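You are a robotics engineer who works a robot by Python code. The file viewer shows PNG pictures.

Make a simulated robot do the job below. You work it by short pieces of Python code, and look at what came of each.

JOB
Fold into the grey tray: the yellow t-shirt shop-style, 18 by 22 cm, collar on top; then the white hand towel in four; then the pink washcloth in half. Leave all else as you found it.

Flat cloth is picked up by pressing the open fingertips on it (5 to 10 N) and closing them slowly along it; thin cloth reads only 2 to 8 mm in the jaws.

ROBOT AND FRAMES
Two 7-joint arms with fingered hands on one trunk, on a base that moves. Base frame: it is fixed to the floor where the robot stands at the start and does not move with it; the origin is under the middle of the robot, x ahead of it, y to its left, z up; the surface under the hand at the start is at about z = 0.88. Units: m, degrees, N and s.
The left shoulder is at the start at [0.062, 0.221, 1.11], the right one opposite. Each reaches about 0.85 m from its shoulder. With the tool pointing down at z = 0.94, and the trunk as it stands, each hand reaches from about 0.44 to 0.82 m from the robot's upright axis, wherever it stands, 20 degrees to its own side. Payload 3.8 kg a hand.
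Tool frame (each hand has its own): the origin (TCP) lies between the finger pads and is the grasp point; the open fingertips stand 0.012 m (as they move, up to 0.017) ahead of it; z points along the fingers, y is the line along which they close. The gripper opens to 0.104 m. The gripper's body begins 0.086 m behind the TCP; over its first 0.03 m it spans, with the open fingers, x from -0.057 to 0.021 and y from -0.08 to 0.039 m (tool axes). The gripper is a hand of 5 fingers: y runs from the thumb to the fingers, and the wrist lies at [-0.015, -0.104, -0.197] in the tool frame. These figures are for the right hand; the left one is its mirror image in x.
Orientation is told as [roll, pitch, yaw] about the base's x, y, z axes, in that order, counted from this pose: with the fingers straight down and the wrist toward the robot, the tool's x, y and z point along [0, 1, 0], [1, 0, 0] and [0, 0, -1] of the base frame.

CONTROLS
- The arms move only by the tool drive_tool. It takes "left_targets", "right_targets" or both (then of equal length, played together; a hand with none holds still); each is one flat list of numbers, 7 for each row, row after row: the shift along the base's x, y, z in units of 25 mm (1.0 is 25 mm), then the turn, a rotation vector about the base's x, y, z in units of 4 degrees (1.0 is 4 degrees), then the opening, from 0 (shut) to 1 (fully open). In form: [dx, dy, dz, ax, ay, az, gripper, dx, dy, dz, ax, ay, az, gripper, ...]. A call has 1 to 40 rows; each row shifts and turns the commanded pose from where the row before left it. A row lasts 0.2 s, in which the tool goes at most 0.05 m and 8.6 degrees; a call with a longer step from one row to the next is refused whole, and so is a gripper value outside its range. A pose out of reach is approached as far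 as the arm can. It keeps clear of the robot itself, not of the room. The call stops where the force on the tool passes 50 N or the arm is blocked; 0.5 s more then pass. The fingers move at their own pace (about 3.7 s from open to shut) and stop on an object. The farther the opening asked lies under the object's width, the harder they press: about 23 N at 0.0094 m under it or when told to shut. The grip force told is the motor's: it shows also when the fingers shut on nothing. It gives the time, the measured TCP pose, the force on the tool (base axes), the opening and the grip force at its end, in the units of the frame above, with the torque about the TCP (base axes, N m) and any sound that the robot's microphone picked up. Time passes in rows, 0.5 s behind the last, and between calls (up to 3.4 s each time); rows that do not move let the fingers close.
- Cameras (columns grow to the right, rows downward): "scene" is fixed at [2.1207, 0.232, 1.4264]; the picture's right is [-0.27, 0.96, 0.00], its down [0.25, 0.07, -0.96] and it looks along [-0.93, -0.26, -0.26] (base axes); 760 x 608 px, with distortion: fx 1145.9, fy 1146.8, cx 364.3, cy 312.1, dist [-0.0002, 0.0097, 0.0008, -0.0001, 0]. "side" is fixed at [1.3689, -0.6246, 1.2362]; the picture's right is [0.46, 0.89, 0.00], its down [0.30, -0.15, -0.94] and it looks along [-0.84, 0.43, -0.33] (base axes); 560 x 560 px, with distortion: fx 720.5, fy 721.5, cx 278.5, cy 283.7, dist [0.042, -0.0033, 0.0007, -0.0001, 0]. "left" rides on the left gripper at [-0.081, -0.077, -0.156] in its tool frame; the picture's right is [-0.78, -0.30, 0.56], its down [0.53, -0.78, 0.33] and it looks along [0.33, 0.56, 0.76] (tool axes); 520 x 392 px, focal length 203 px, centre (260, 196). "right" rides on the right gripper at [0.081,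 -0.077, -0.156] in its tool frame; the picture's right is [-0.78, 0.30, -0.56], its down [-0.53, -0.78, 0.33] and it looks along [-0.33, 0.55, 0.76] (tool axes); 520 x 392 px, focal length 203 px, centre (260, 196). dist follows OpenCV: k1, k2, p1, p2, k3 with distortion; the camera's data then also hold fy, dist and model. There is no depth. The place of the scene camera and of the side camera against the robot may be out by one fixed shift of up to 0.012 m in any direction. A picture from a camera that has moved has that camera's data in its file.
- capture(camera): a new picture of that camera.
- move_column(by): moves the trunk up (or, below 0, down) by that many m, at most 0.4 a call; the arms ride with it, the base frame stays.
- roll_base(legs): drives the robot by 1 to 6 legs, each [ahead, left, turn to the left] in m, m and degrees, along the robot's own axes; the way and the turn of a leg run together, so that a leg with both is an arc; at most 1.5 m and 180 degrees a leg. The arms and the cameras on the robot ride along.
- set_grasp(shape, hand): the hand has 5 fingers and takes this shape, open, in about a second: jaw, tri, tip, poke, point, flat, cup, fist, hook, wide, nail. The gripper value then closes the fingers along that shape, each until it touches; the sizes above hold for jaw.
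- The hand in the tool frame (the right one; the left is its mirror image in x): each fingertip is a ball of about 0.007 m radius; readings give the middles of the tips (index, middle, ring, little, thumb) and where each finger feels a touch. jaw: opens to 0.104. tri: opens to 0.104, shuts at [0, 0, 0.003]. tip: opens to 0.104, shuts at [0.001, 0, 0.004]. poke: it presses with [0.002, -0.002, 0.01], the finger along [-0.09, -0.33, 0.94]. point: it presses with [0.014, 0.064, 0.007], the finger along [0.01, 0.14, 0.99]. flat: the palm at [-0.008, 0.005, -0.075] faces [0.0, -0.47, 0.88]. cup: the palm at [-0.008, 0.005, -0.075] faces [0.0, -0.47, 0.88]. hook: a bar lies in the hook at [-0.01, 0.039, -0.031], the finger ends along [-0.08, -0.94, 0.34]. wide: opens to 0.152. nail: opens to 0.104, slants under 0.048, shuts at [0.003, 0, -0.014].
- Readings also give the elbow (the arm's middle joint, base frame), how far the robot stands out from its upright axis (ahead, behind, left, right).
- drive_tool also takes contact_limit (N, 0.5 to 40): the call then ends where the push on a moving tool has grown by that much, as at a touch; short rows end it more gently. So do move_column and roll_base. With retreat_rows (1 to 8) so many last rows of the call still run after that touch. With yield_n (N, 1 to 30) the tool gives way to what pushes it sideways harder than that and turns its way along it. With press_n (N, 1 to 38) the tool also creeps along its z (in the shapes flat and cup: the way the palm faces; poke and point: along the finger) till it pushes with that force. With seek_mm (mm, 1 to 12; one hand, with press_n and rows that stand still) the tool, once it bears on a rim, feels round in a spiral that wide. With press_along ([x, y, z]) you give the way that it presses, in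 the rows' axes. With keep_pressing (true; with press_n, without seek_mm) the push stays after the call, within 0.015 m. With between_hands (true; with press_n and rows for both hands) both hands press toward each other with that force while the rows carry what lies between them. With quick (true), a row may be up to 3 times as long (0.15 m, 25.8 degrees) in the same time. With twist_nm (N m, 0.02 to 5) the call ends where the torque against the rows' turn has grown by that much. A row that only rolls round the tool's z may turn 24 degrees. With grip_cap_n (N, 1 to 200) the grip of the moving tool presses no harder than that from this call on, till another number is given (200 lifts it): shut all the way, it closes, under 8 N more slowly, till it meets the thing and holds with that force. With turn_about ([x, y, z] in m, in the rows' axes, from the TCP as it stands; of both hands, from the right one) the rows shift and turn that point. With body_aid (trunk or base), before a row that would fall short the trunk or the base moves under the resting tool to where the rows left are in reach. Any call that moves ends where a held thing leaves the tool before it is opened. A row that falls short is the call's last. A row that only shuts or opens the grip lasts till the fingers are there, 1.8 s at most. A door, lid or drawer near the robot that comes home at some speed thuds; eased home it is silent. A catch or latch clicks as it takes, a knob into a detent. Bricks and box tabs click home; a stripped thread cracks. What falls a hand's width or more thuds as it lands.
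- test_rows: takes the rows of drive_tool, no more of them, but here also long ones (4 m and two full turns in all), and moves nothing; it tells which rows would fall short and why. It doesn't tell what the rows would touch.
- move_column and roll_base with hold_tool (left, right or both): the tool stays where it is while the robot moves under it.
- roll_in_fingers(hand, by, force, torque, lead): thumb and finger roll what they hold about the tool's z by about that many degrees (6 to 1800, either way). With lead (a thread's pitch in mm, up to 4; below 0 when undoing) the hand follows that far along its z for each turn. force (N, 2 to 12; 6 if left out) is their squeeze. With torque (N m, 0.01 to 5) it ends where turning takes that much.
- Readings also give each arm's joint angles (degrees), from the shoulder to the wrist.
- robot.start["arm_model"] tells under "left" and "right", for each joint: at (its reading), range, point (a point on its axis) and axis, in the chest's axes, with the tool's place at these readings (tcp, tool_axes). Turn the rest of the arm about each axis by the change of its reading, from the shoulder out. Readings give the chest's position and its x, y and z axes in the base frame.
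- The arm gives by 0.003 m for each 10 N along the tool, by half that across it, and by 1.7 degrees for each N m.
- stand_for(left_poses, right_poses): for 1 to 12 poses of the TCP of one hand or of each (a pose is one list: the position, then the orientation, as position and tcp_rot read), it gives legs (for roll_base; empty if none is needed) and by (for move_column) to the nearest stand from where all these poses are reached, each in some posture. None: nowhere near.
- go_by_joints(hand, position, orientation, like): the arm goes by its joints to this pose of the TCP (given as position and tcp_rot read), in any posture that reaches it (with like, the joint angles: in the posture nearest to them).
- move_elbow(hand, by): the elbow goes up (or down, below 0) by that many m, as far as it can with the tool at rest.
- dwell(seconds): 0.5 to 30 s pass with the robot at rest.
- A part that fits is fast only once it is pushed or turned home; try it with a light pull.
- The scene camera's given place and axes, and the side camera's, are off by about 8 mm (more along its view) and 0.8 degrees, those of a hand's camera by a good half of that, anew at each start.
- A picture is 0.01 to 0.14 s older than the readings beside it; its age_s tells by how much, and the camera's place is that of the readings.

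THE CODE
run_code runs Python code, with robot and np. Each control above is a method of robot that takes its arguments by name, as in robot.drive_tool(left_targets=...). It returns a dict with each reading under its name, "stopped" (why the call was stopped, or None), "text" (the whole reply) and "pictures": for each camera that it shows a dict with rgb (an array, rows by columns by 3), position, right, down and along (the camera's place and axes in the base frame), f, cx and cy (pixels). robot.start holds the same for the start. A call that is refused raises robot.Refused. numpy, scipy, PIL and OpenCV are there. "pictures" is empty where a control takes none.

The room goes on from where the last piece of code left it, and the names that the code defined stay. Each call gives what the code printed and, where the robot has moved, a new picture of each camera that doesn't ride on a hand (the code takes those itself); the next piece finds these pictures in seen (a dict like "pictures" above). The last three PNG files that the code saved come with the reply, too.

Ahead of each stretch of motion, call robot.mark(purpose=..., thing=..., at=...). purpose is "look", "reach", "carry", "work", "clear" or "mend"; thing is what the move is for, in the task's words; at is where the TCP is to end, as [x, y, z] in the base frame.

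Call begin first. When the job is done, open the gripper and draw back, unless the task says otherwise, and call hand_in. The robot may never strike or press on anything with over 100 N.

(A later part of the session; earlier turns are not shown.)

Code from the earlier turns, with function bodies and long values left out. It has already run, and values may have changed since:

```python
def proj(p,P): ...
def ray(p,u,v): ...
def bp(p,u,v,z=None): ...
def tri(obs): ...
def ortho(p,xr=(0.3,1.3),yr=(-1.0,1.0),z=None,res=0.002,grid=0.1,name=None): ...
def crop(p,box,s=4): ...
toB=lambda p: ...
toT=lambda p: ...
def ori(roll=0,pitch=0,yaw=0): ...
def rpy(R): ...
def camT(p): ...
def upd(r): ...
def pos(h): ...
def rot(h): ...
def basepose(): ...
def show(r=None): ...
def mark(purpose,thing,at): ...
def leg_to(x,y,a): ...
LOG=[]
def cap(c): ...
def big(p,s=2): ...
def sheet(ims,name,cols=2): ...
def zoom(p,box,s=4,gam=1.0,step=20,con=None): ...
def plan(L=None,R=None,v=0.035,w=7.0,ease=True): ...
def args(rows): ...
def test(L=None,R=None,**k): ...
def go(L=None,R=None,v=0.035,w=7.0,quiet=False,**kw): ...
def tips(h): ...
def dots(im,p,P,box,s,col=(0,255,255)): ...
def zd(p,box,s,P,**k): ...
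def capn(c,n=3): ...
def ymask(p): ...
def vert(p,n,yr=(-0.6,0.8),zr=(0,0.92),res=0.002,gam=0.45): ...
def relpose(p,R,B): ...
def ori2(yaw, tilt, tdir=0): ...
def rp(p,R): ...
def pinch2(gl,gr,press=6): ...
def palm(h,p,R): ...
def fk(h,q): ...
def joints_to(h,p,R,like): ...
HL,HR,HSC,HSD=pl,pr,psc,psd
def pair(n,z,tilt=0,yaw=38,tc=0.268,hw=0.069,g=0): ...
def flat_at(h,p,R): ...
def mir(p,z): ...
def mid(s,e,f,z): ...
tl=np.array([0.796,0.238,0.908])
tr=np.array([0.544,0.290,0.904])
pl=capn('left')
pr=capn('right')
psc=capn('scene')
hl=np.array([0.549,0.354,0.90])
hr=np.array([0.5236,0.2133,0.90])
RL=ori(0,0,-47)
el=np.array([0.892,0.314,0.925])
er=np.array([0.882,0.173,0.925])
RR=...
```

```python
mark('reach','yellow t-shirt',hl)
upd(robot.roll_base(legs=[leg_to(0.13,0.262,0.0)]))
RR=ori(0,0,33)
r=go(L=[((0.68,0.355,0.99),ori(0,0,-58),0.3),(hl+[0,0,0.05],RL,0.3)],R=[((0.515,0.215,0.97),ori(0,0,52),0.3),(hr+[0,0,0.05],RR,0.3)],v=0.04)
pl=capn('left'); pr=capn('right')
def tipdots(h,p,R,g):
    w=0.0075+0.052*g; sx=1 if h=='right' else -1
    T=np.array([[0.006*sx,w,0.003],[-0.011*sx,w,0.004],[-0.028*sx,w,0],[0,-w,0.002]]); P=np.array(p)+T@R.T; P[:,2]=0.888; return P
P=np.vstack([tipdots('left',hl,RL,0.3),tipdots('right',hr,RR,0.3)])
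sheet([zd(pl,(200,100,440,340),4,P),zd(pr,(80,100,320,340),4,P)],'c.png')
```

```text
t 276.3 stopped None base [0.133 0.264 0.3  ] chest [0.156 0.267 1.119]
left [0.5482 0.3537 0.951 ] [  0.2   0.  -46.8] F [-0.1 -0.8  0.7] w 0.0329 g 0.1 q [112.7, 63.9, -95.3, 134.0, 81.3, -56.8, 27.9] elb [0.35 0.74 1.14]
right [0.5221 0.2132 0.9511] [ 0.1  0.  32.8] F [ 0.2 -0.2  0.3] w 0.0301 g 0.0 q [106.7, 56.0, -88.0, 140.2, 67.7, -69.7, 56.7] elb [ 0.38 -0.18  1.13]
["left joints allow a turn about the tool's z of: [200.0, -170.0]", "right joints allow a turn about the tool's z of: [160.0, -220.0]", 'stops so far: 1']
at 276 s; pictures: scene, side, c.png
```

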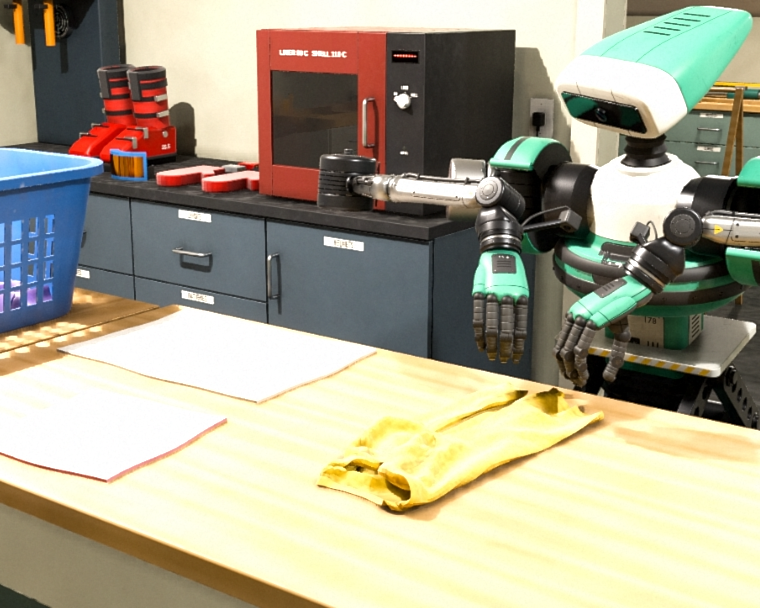

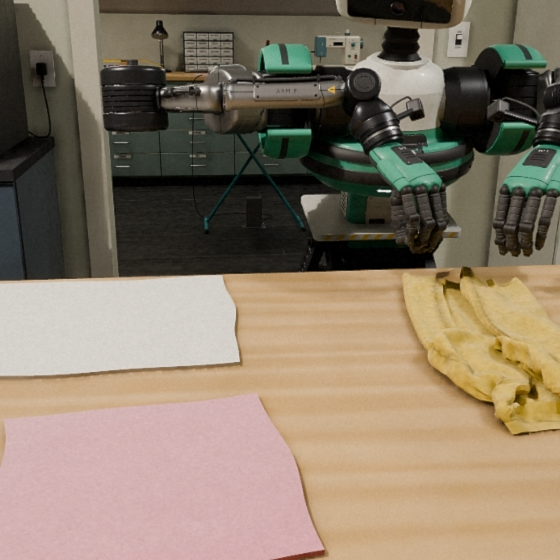

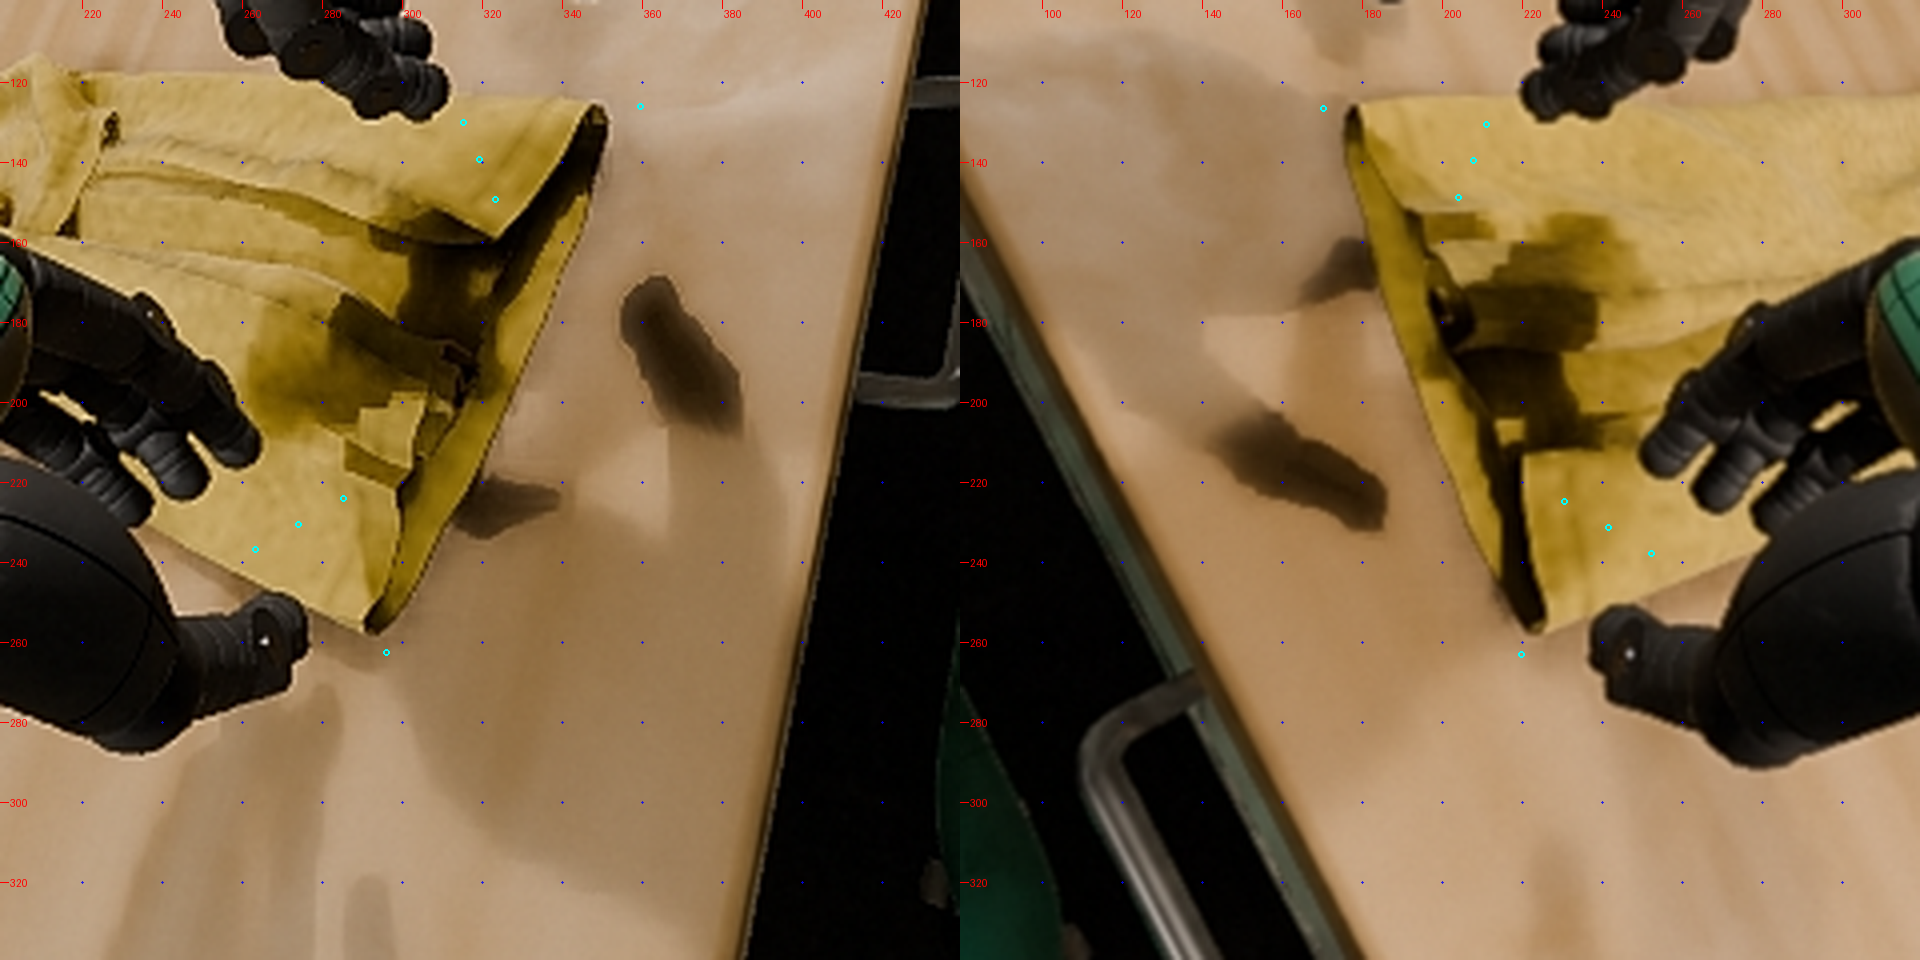

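```python
hl=np.array([0.554,0.350,0.90]); hr=np.array([0.529,0.216,0.90])
r=go(L=[(hl,RL,0.3)],R=[(hr,RR,0.3)],v=0.025,quiet=True)
r=pinch2(0.3,0.3)
el=np.array([0.888,0.311,0.925]); er=np.array([0.878,0.175,0.925])
mark('work','yellow t-shirt',el)
r=go(L=[(mid(hl,el,0.04,0.95),ori(0,0,-46),0),(mid(hl,el,0.17,1.0),ori(0,0,-44),0)],R=[(mid(hr,er,0.04,0.95),RR,0),(mid(hr,er,0.17,1.0),ori(0,0,34),0)],v=0.028)
pl=capn('left'); pr=capn('right')
sheet([zoom(pl,(160,60,480,380),3,gam=0.7),zoom(pr,(40,60,360,380),3,gam=0.7)],'c.png')
```

```text
["left joints allow a turn about the tool's z of: [200.0, -130.0]", "right joints allow a turn about the tool's z of: [110.0, -220.0]", 'stops so far: 1']
t 280.5 stopped None base [0.133 0.264 0.3  ] chest [0.154 0.266 1.12 ]
left [0.5531 0.3491 0.8963] [  0.2  -0.2 -47.3] F [ 0.6 -0.3  7.7] w 0.0046 g 23.1 q [106.9, 62.4, -100.8, 132.8, 71.1, -50.7, 29.9] elb [0.35 0.73 1.13]
right [0.5297 0.2161 0.8967] [-0.2 -0.4 33.3] F [2.3 0.5 6.3] w 0.0066 g 22.8 q [99.4, 55.0, -93.5, 138.9, 55.2, -65.5, 58.3] elb [ 0.39 -0.18  1.11]
['left_mean force: [0.52, -1.05, 5.19]', 'right_mean force: [1.18, 0.14, 4.71]', "left joints allow a turn about the tool's z of: [200.0, -130.0]", "right joints allow a turn about the tool's z of: [110.0, -220.0]", 'stops so far: 1']
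t 282.3 stopped None base [0.133 0.264 0.3  ] chest [0.156 0.266 1.12 ]
left [0.6112 0.3447 0.9977] [ -0.4   0.2 -44.1] F [ 0.1 -0.8  0.7] w 0.0024 g 23.2 q [115.9, 54.9, -92.5, 118.8, 89.4, -60.2, 23.3] elb [0.38 0.71 1.16]
right [0.5877 0.2091 0.9971] [ 0.1  0.4 33.8] F [0.4 0.1 0.3] w 0.0066 g 23.3 q [109.3, 52.0, -84.0, 125.3, 77.6, -69.7, 43.6] elb [ 0.4  -0.17  1.15]
["left joints allow a turn about the tool's z of: [180.0, -180.0]", "right joints allow a turn about the tool's z of: [160.0, -200.0]", 'stops so far: 1']
at 282 s; pictures: scene, side, c.png
```

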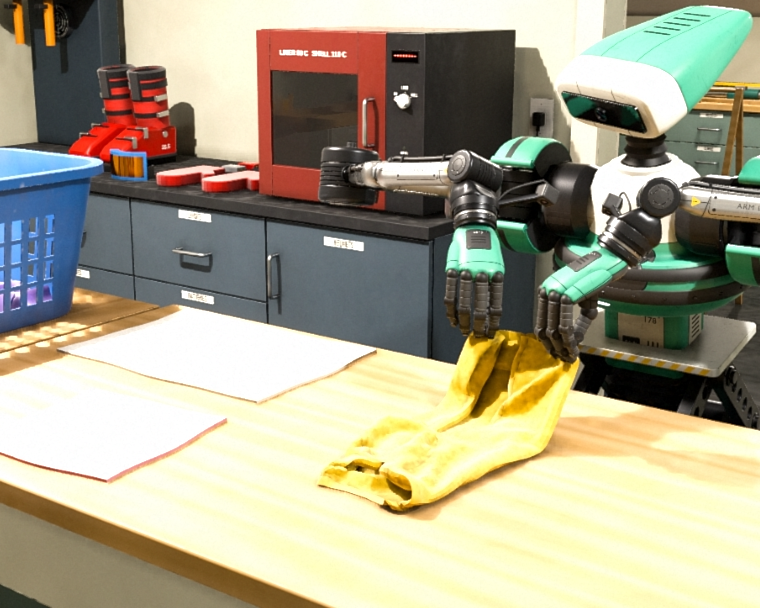

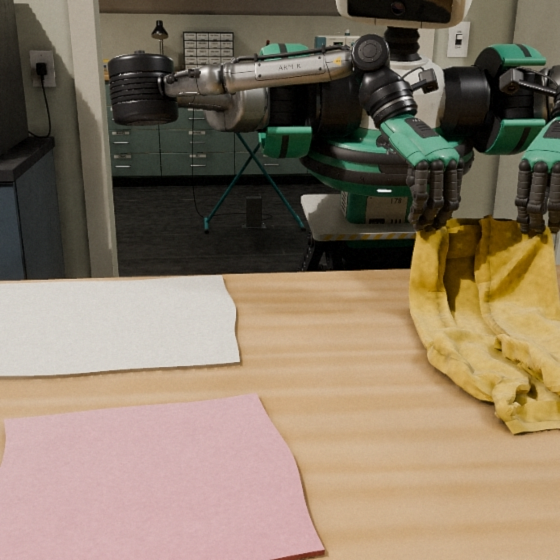

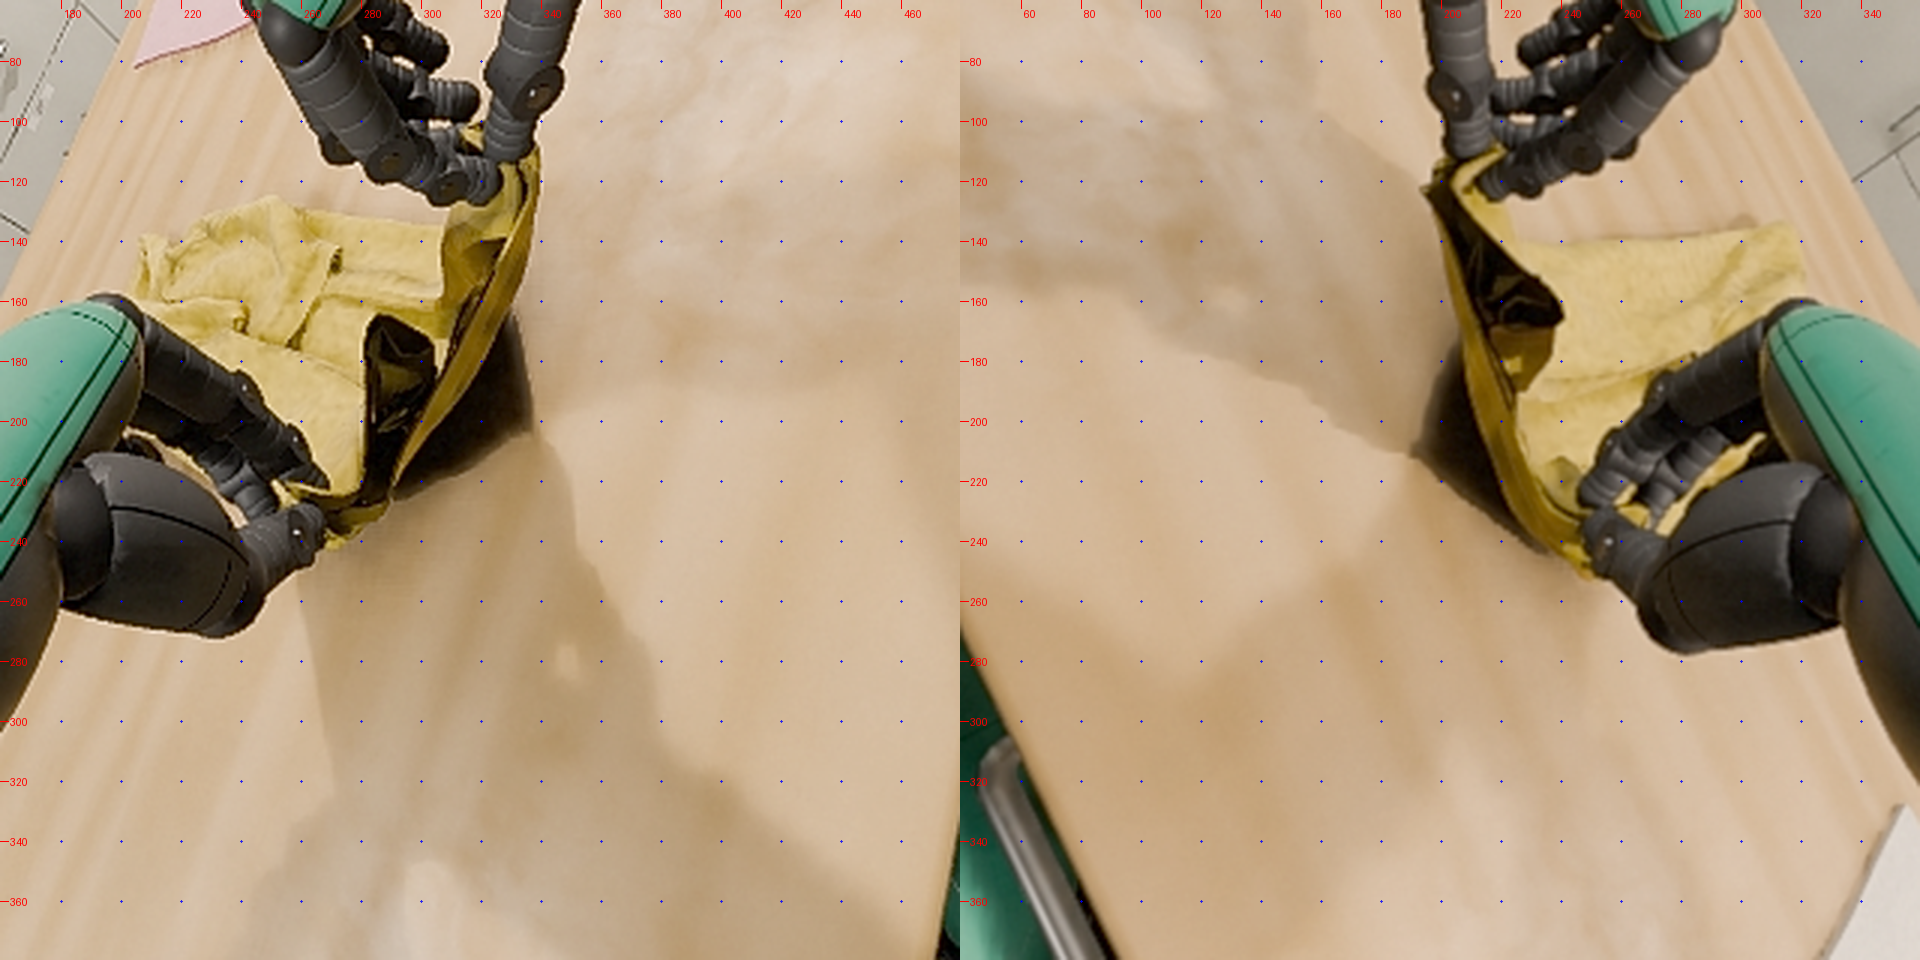

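```python
el=np.array([0.898,0.311,0.922]); er=np.array([0.888,0.176,0.922])
upd(robot.roll_base(legs=[leg_to(0.182,0.258,0.0)]))
r=go(L=[(mid(hl,el,0.5,1.035),ori(0,0,-40),0),(mid(hl,el,0.75,1.01),ori(0,0,-38),0),(mid(hl,el,0.93,0.96),ori(0,0,-36),0),(el,ori(0,0,-35),0)],
     R=[(mid(hr,er,0.5,1.035),ori(0,0,34),0),(mid(hr,er,0.75,1.01),ori(0,0,34),0),(mid(hr,er,0.93,0.96),ori(0,0,35),0),(er,ori(0,0,35),0)],v=0.028)
pl=capn('left'); pr=capn('right'); psc=capn('scene'); psd=capn('side')
sheet([ortho(pl,(0.65,1.0),(0.1,0.4),z=0.895,res=0.0006,grid=0.05),ortho(pr,(0.65,1.0),(0.1,0.4),z=0.895,res=0.0006,grid=0.05),ortho(psc,(0.65,1.0),(0.1,0.4),z=0.885,res=0.0006,grid=0.05),ortho(psd,(0.65,1.0),(0.1,0.4),z=0.885,res=0.0006,grid=0.05),zoom(psc,(290,380,560,530),3.5,gam=2),zoom(psd,(400,300,560,450),3.5)],'c.png',cols=4)
```

```text
t 287.4 stopped None base [0.183 0.26  0.   ] chest [0.205 0.26  1.119]
left [0.8979 0.3111 0.9228] [  0.1  -0.1 -35.3] F [-0.3 -0.6  0.7] w 0.0024 g 22.6 q [101.9, 17.7, -91.6, 51.3, 92.9, -53.0, -2.0] elb [0.53 0.54 1.12]
right [0.887  0.177  0.9229] [-0.1  0.  34.8] F [ 0.1 -0.2  0.2] w 0.0066 g 22.6 q [98.1, 24.1, -83.9, 58.6, 85.8, -56.3, -0.8] elb [ 0.52 -0.05  1.1 ]
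["left joints allow a turn about the tool's z of: [20.0, -80.0]", "right joints allow a turn about the tool's z of: [90.0, -30.0]", 'stops so far: 1']
at 289 s; pictures: scene, side
```

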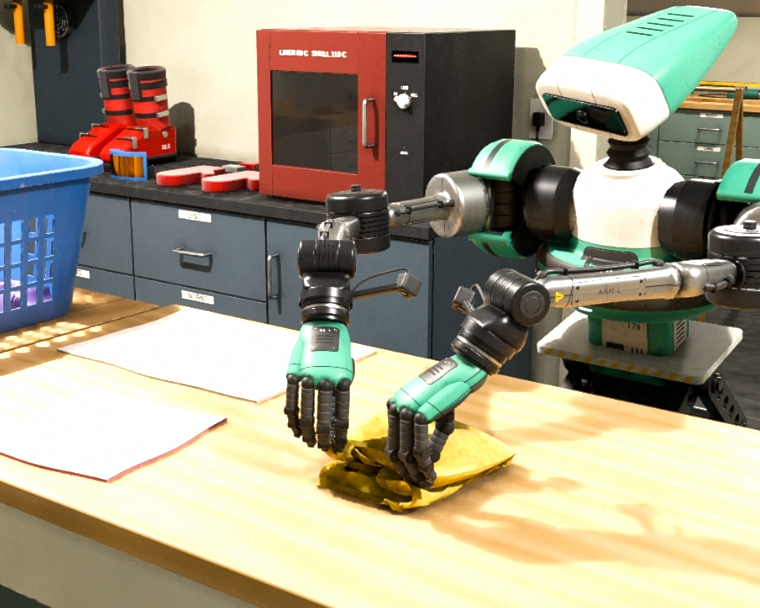

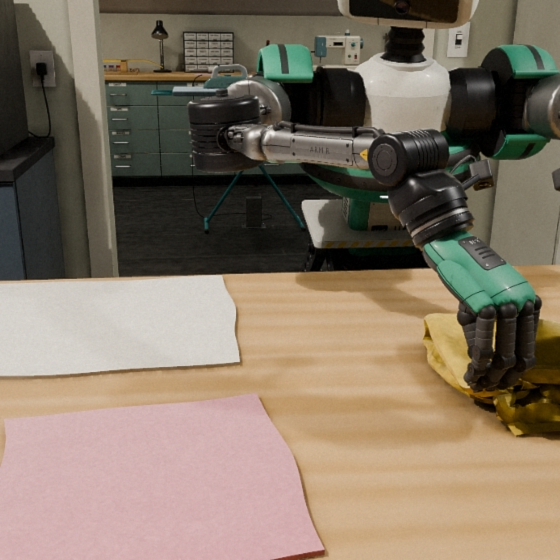

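View /workdir/runs/start0/c.png

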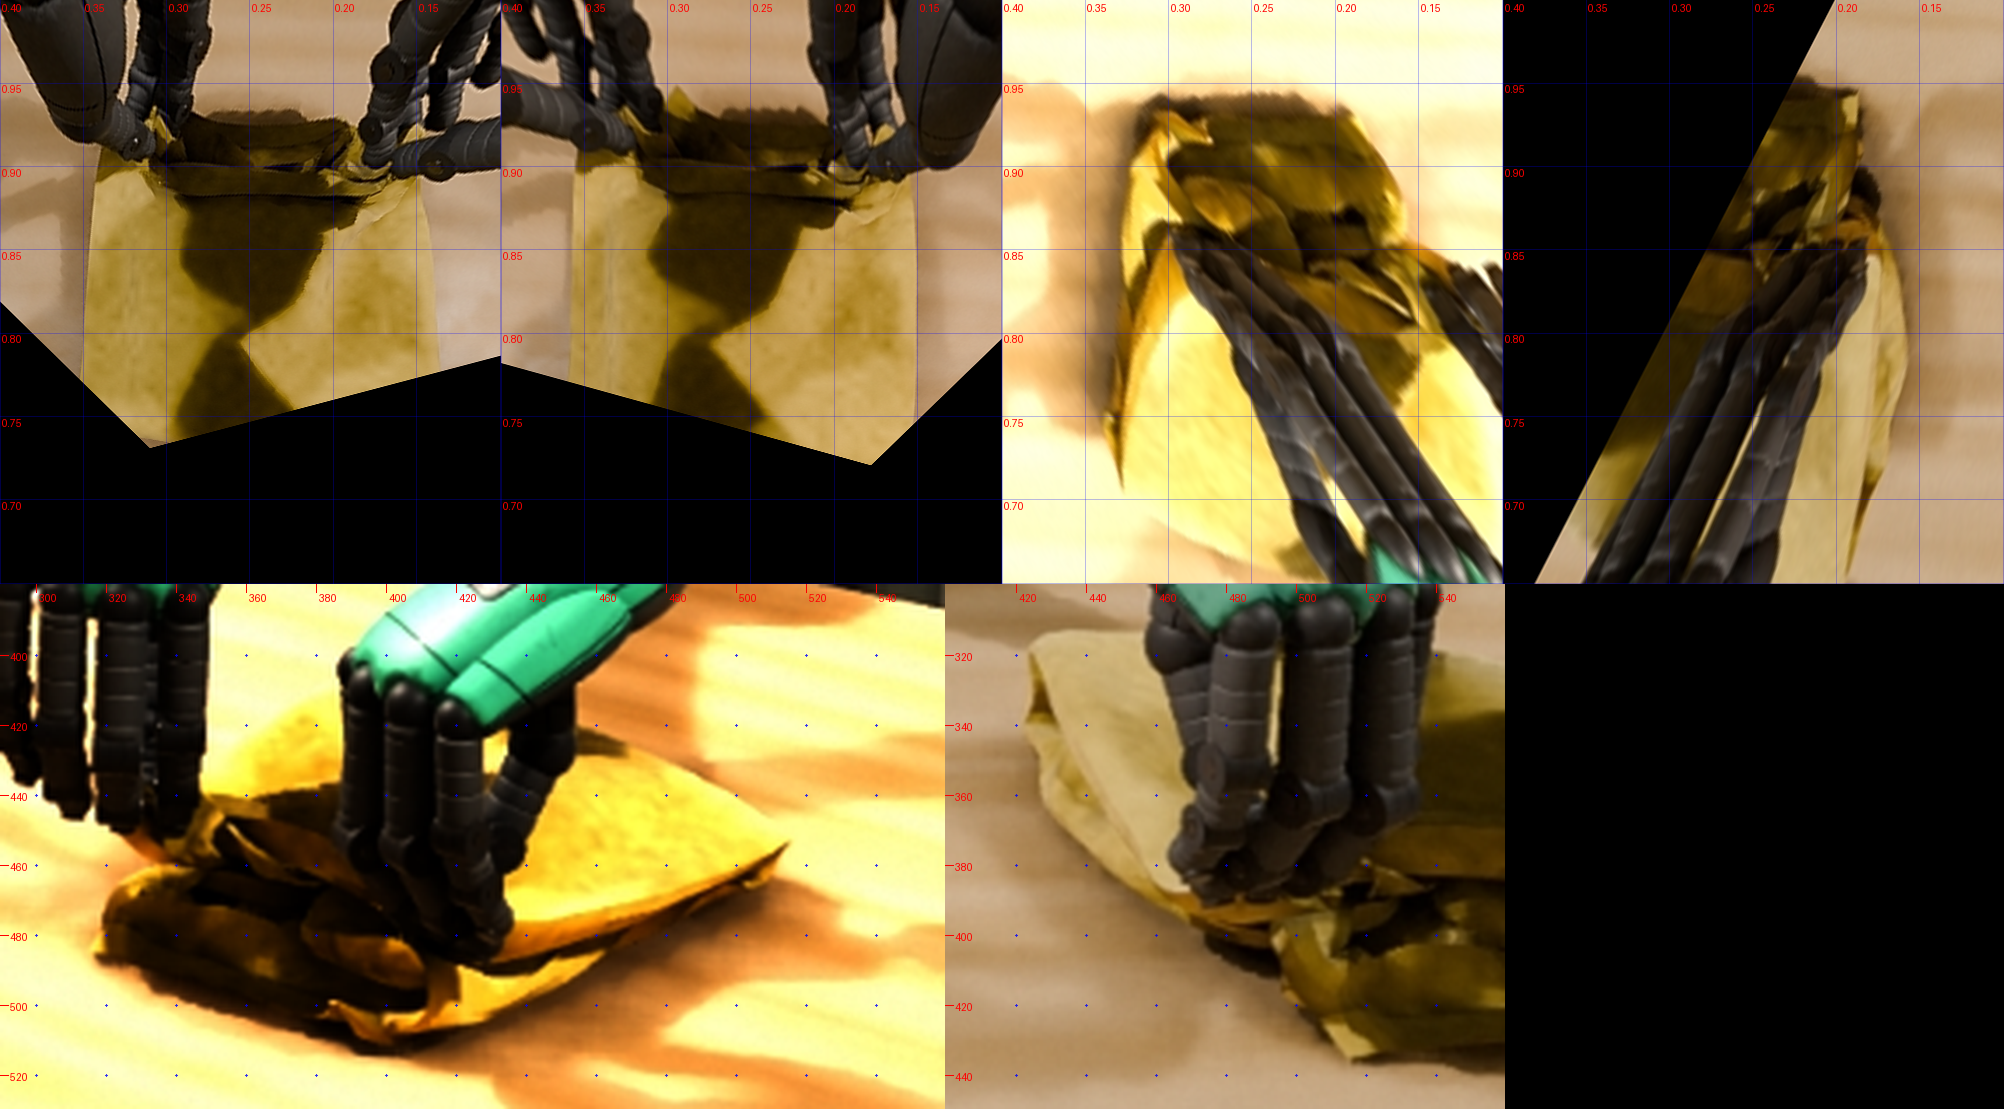

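```python
def ori_t(yaw,tilt): return ori2(yaw,tilt,yaw)
cl=np.array([0.911,0.306,0.922]); cr=np.array([0.900,0.183,0.922]); RL=ori_t(-37,-3); RR=ori_t(37,-3)
test(L=[(cl,RL,0.5,3),(cl-[0,0,0.024],RL,0.5),((0.86,0.308,1.02),ori_t(-37,5),0),((0.76,0.308,1.15),ori_t(-37,12),0)],
     R=[(cr,RR,0.5,3),(cr-[0,0,0.024],RR,0.5),((0.855,0.183,1.02),ori_t(37,5),0),((0.76,0.183,1.15),ori_t(37,12),0)])
# tray, from the earlier hand camera pictures
sheet([zoom(HR,(0,0,200,130),4,gam=0.7),zoom([p for c,p in LOG if c=='right'][-6],(240,0,400,130),4,gam=0.7)],'c.png')
```

```text
13 rows: every row is in reach
left fingertips at the last pose, as now bent (base frame): [[0.819, 0.01, 1.148], [0.83, 0.022, 1.149], [0.844, 0.035, 1.15], [0.856, 0.043, 1.162], [0.817, 0.024, 1.148]]
right fingertips at the last pose, as now bent (base frame): [[0.782, -0.087, 1.149], [0.787, -0.104, 1.149], [0.788, -0.121, 1.151], [0.792, -0.136, 1.163], [0.773, -0.097, 1.15]]
at 289 s; pictures: scene, side, c.png
```

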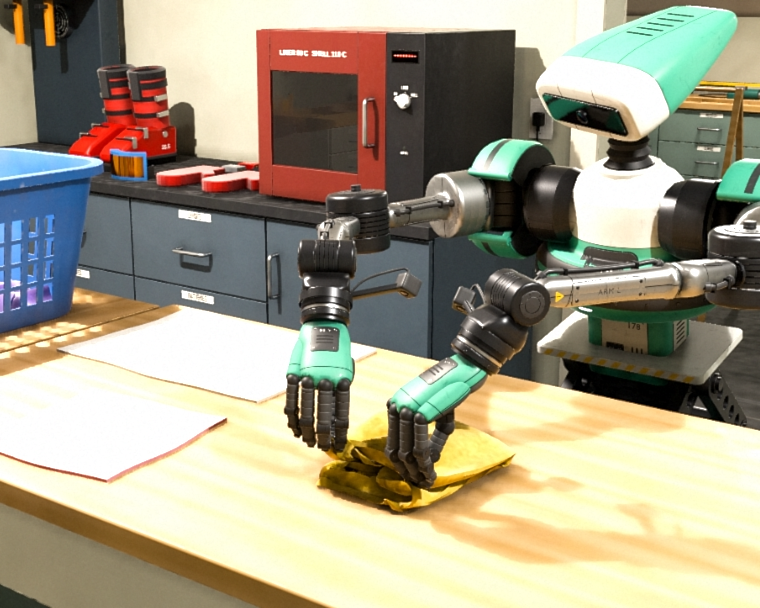

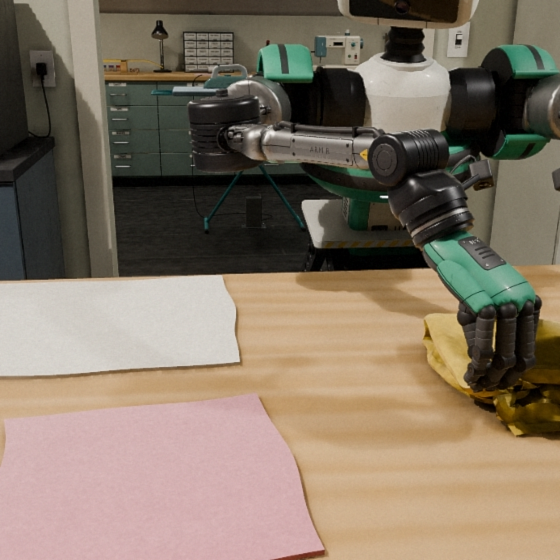

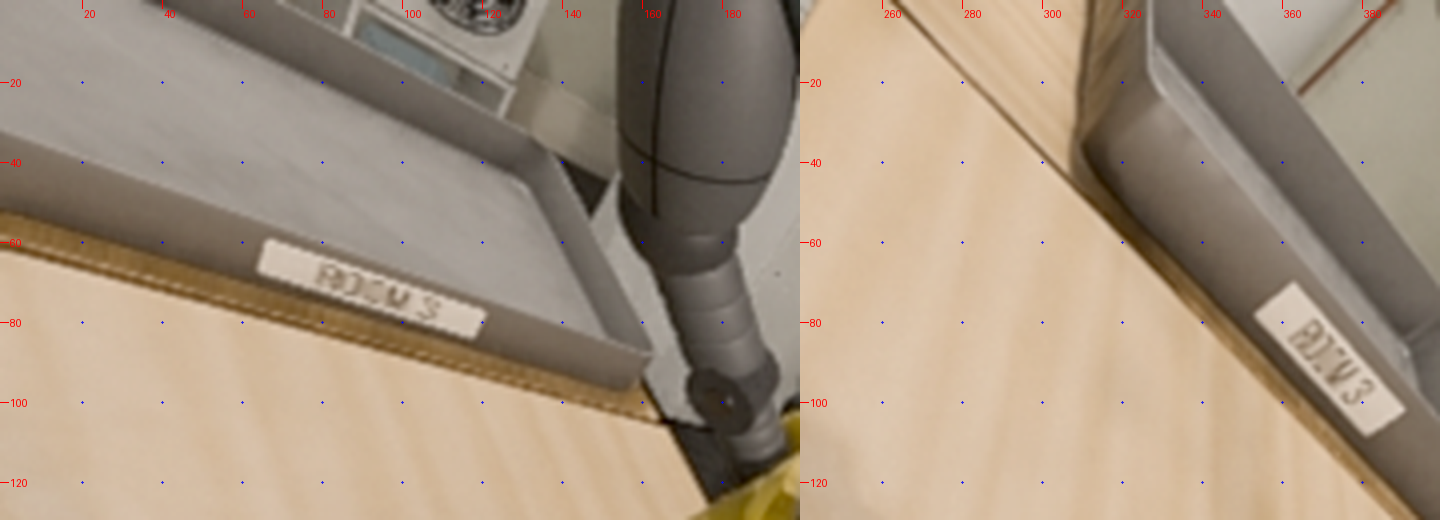

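```python
mark('reach','yellow t-shirt',cl-[0,0,0.022])
r=go(L=[(None,None,0.15,1),(cl,RL,0.5,4),(None,None,0.5,1)],R=[(None,None,0.15,1),(cr,RR,0.5,4),(None,None,0.5,1)])
pl=capn('left'); pr=capn('right')
P=np.vstack([tipdots('left',cl,RL,0.5),tipdots('right',cr,RR,0.5)])
sheet([zd(pl,(180,90,420,330),4,P,gam=0.6),zd(pr,(100,90,340,330),4,P,gam=0.6)],'c.png')
```

```text
t 290.9 stopped None base [0.183 0.26  0.   ] chest [0.205 0.26  1.119]
left [0.9103 0.3054 0.922 ] [  0.    2.8 -36.7] F [0.1 0.1 0.8] w 0.0514 g 0.2 q [101.3, 8.8, -89.3, 35.5, 96.3, -57.6, -11.6] elb [0.54 0.5  1.12]
right [0.8994 0.1835 0.9221] [ 0.1  2.8 37.3] F [ 0.3 -0.2  0. ] w 0.0518 g 0.0 q [98.4, 16.5, -82.2, 45.5, 89.4, -60.0, -10.2] elb [ 0.53 -0.02  1.11]
["left joints allow a turn about the tool's z of: [10.0, -70.0]", "right joints allow a turn about the tool's z of: [80.0, -10.0]", 'stops so far: 1']
at 291 s; pictures: scene, side, c.png
```

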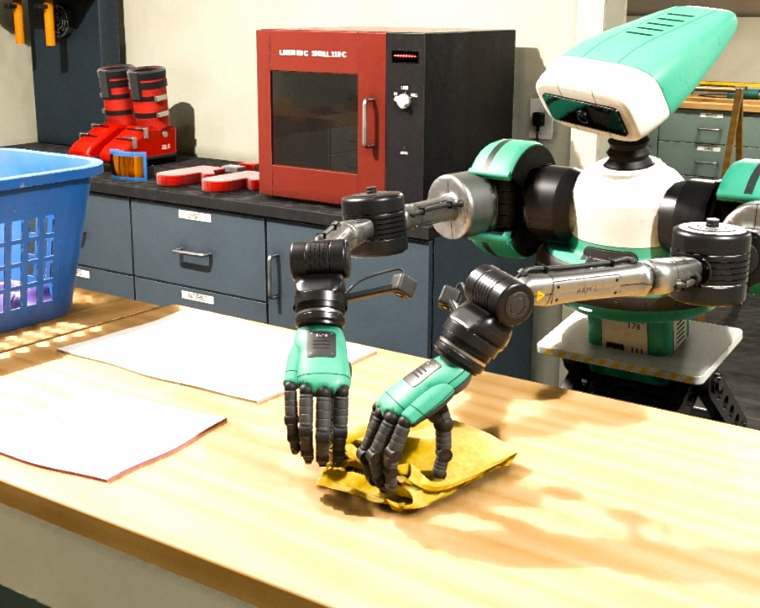

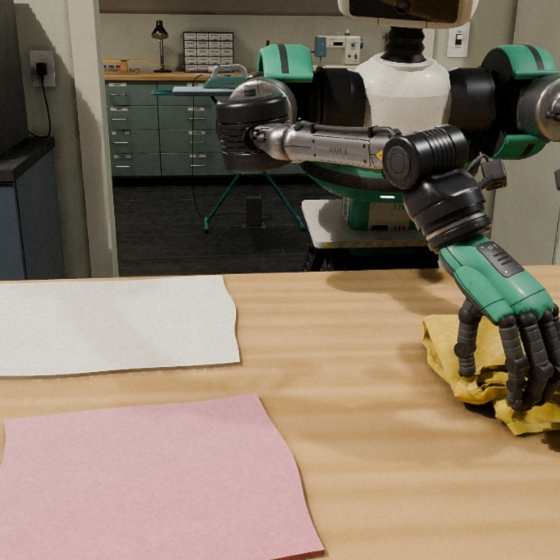

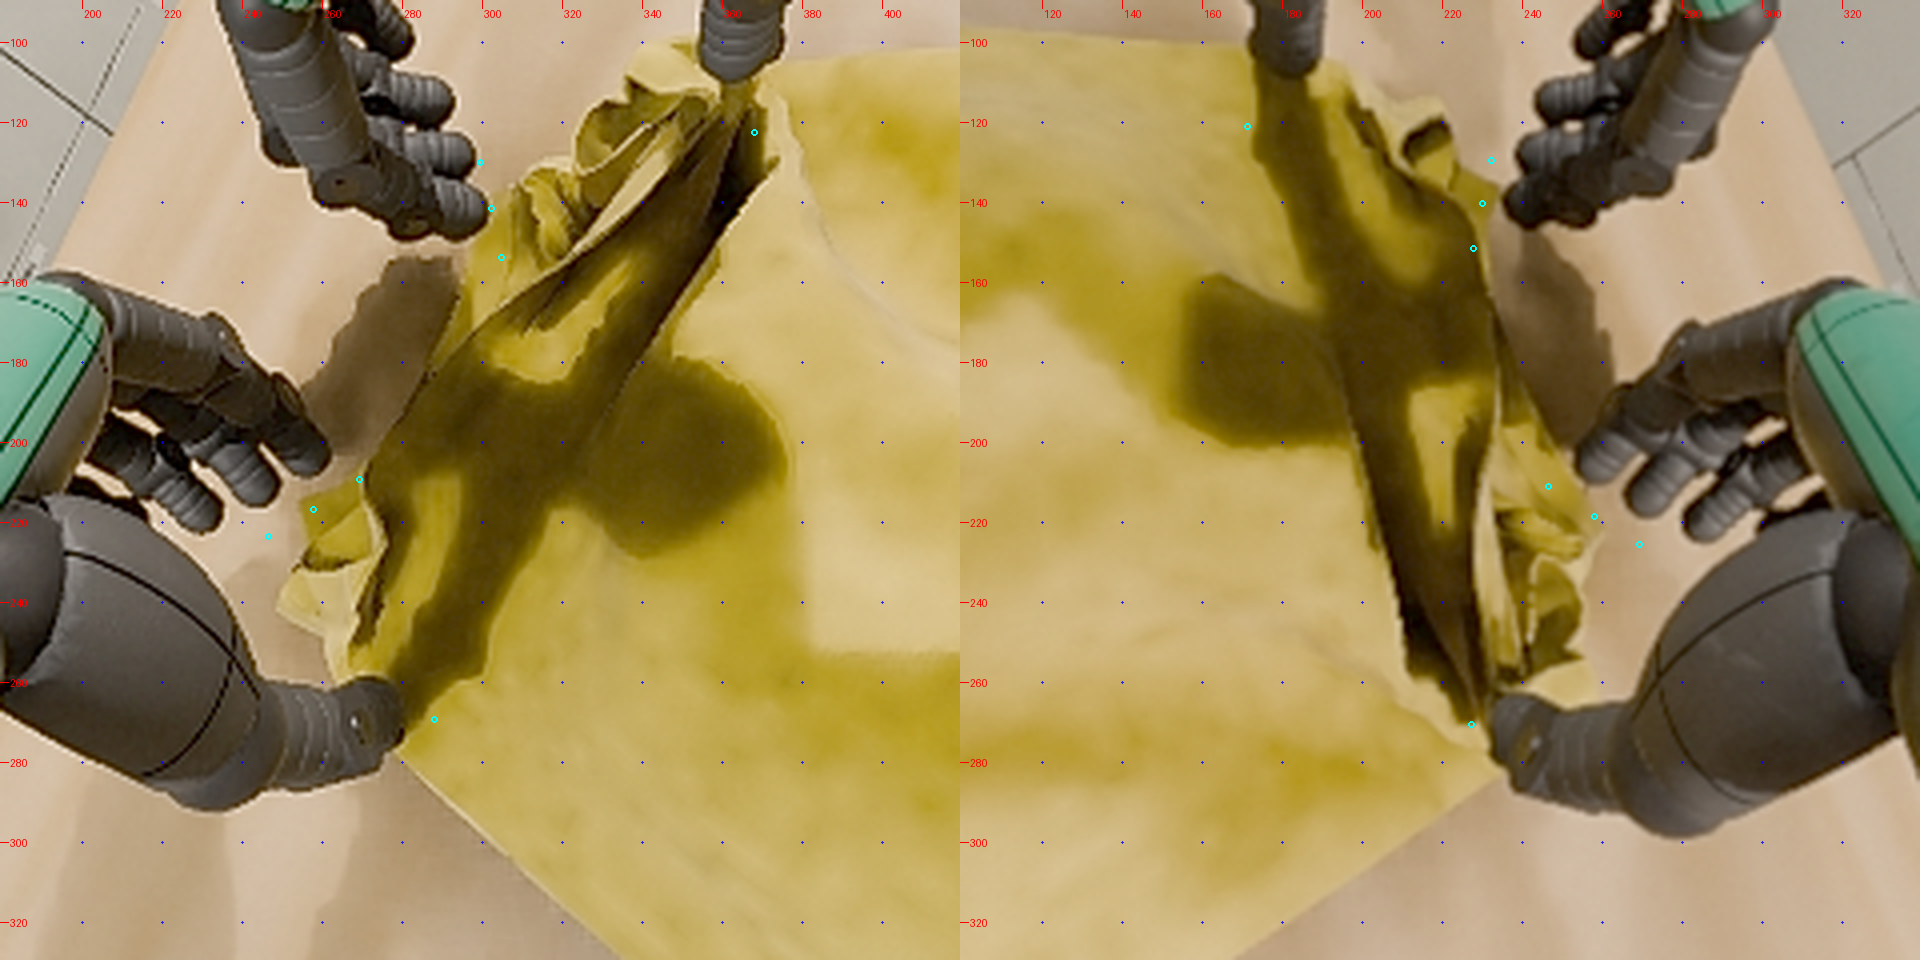

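```python
psc=capn('scene'); psd=capn('side')
sheet([ortho(pl,(0.75,1.0),(0.1,0.4),z=0.915,res=0.0004,grid=0.05),ortho(pr,(0.75,1.0),(0.1,0.4),z=0.915,res=0.0004,grid=0.05),zoom(psc,(300,410,500,520),4.5,gam=1.5),zoom(psd,(420,320,560,445),5,gam=0.8)],'c.png',cols=2)
print(tips('left').round(3),tips('right').round(3))
```

```text
[[0.933 0.282 0.917]
 [0.943 0.295 0.916]
 [0.955 0.308 0.92 ]
 [0.965 0.319 0.932]
 [0.883 0.326 0.92 ]] [[0.922 0.208 0.916]
 [0.932 0.194 0.916]
 [0.944 0.182 0.92 ]
 [0.953 0.172 0.932]
 [0.872 0.163 0.921]]
at 291 s; pictures: c.png
```

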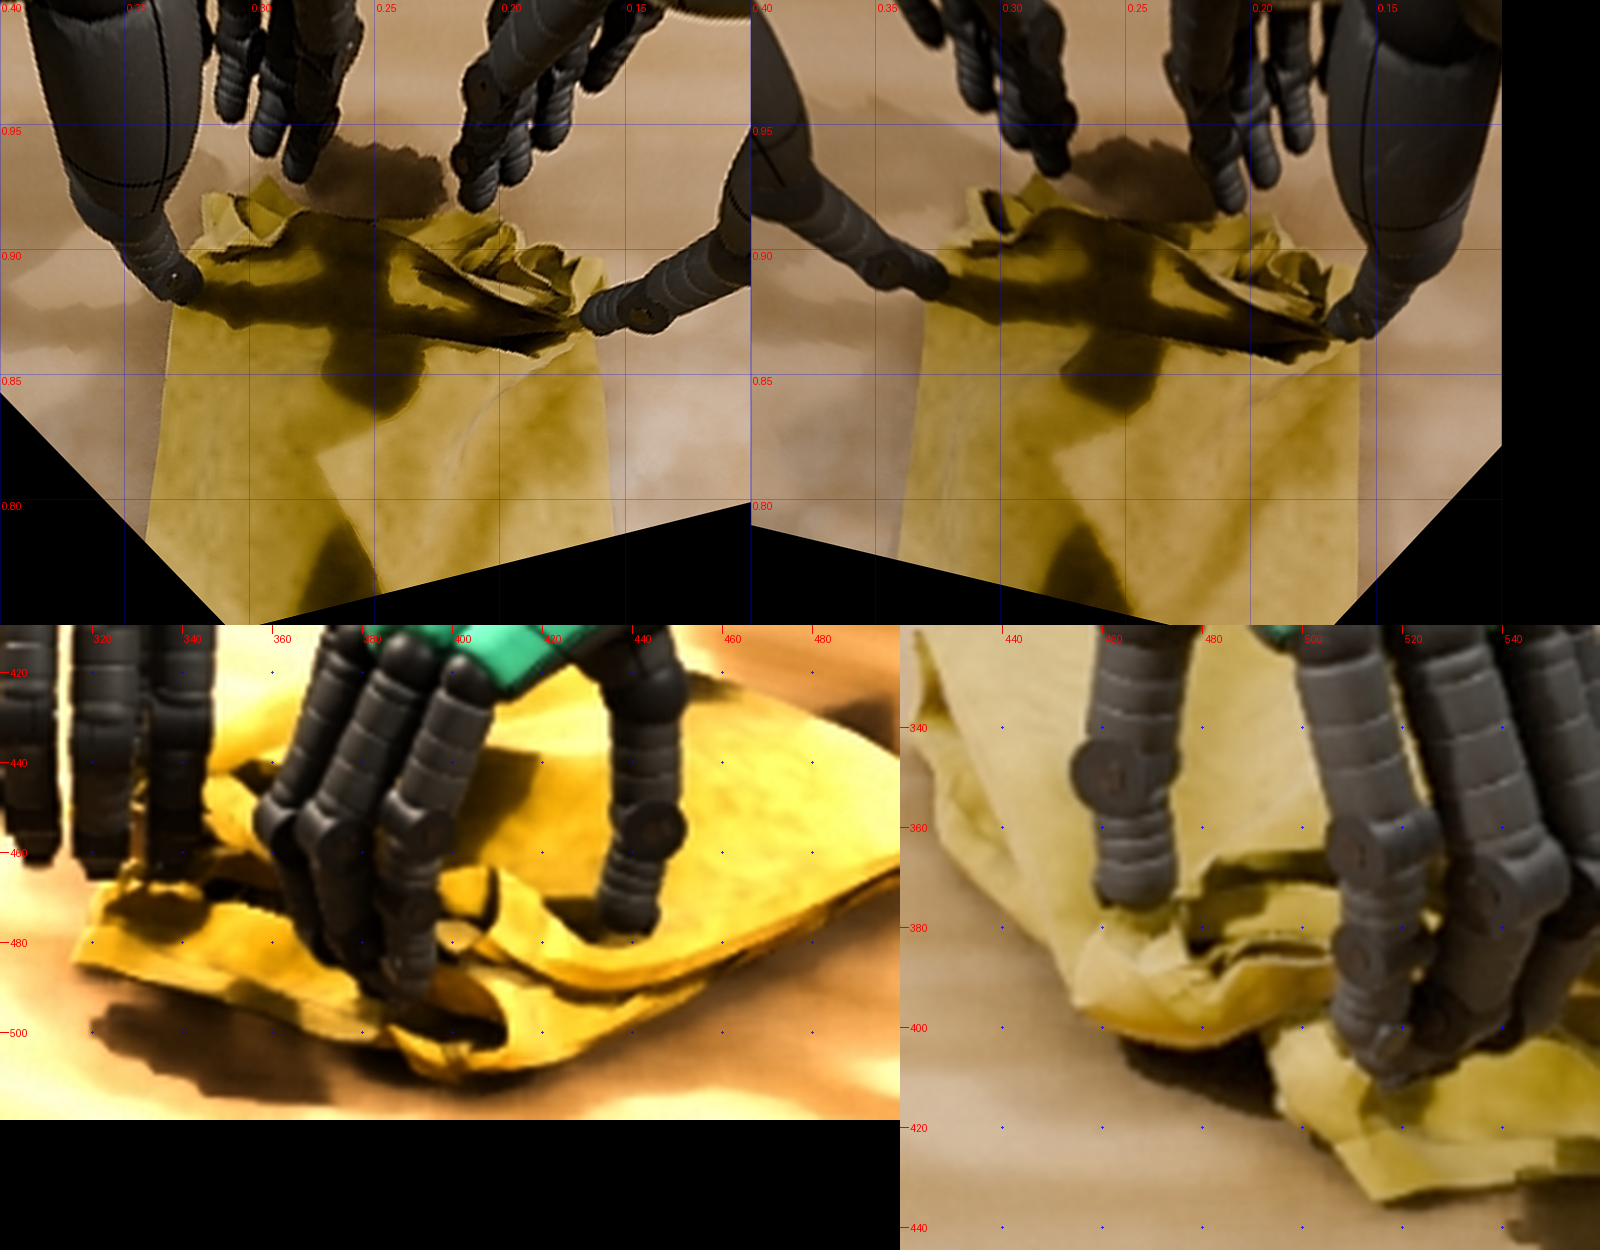

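```python
cl=np.array([0.904,0.303,0.904]); cr=np.array([0.889,0.187,0.904]); RL=ori_t(-33,-3); RR=ori_t(33,-3)
Lw=[(pos('left')+[0,0,0.012],None,0.53,1),(cl+[0,0,0.03],RL,0.57,2),(cl,RL,0.57,2)]
Rw=[(pos('right')+[0,0,0.012],None,0.53,1),(cr+[0,0,0.03],RR,0.57,2),(cr,RR,0.57,2)]
t_=test(L=Lw,R=Rw)
if 'every row' in t_['text']:
    r=go(L=Lw,R=Rw)
    pl=capn('left'); pr=capn('right')
    sheet([zoom(pl,(180,90,420,330),4,gam=0.6),zoom(pr,(100,90,340,330),4,gam=0.6)],'c.png')
```

```text
5 rows: every row is in reach
left fingertips at the last pose, as now bent (base frame): [[0.967, -0.063, 0.898], [0.981, -0.054, 0.898], [0.995, -0.044, 0.902], [1.008, -0.037, 0.914], [0.932, -0.006, 0.903]]
right fingertips at the last pose, as now bent (base frame): [[0.929, -0.125, 0.898], [0.932, -0.142, 0.898], [0.937, -0.158, 0.902], [0.942, -0.172, 0.914], [0.865, -0.146, 0.903]]
t 292.3 stopped None base [0.183 0.26  0.   ] chest [0.204 0.26  1.12 ]
left [0.9038 0.3039 0.9037] [  0.    3.4 -33.2] F [-0.  -0.5  0.7] w 0.0598 g 0.1 q [100.1, 11.0, -90.9, 41.2, 92.4, -55.6, -3.4] elb [0.54 0.51 1.11]
right [0.89   0.187  0.9043] [-0.   3.1 32.9] F [ 0.2 -0.   0.2] w 0.0595 g 0.0 q [97.7, 19.2, -85.8, 52.4, 86.1, -57.3, 0.0] elb [ 0.53 -0.03  1.1 ]
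["left joints allow a turn about the tool's z of: [10.0, -70.0]", "right joints allow a turn about the tool's z of: [80.0, -20.0]", 'stops so far: 1']
at 292 s; pictures: scene, side, c.png
```

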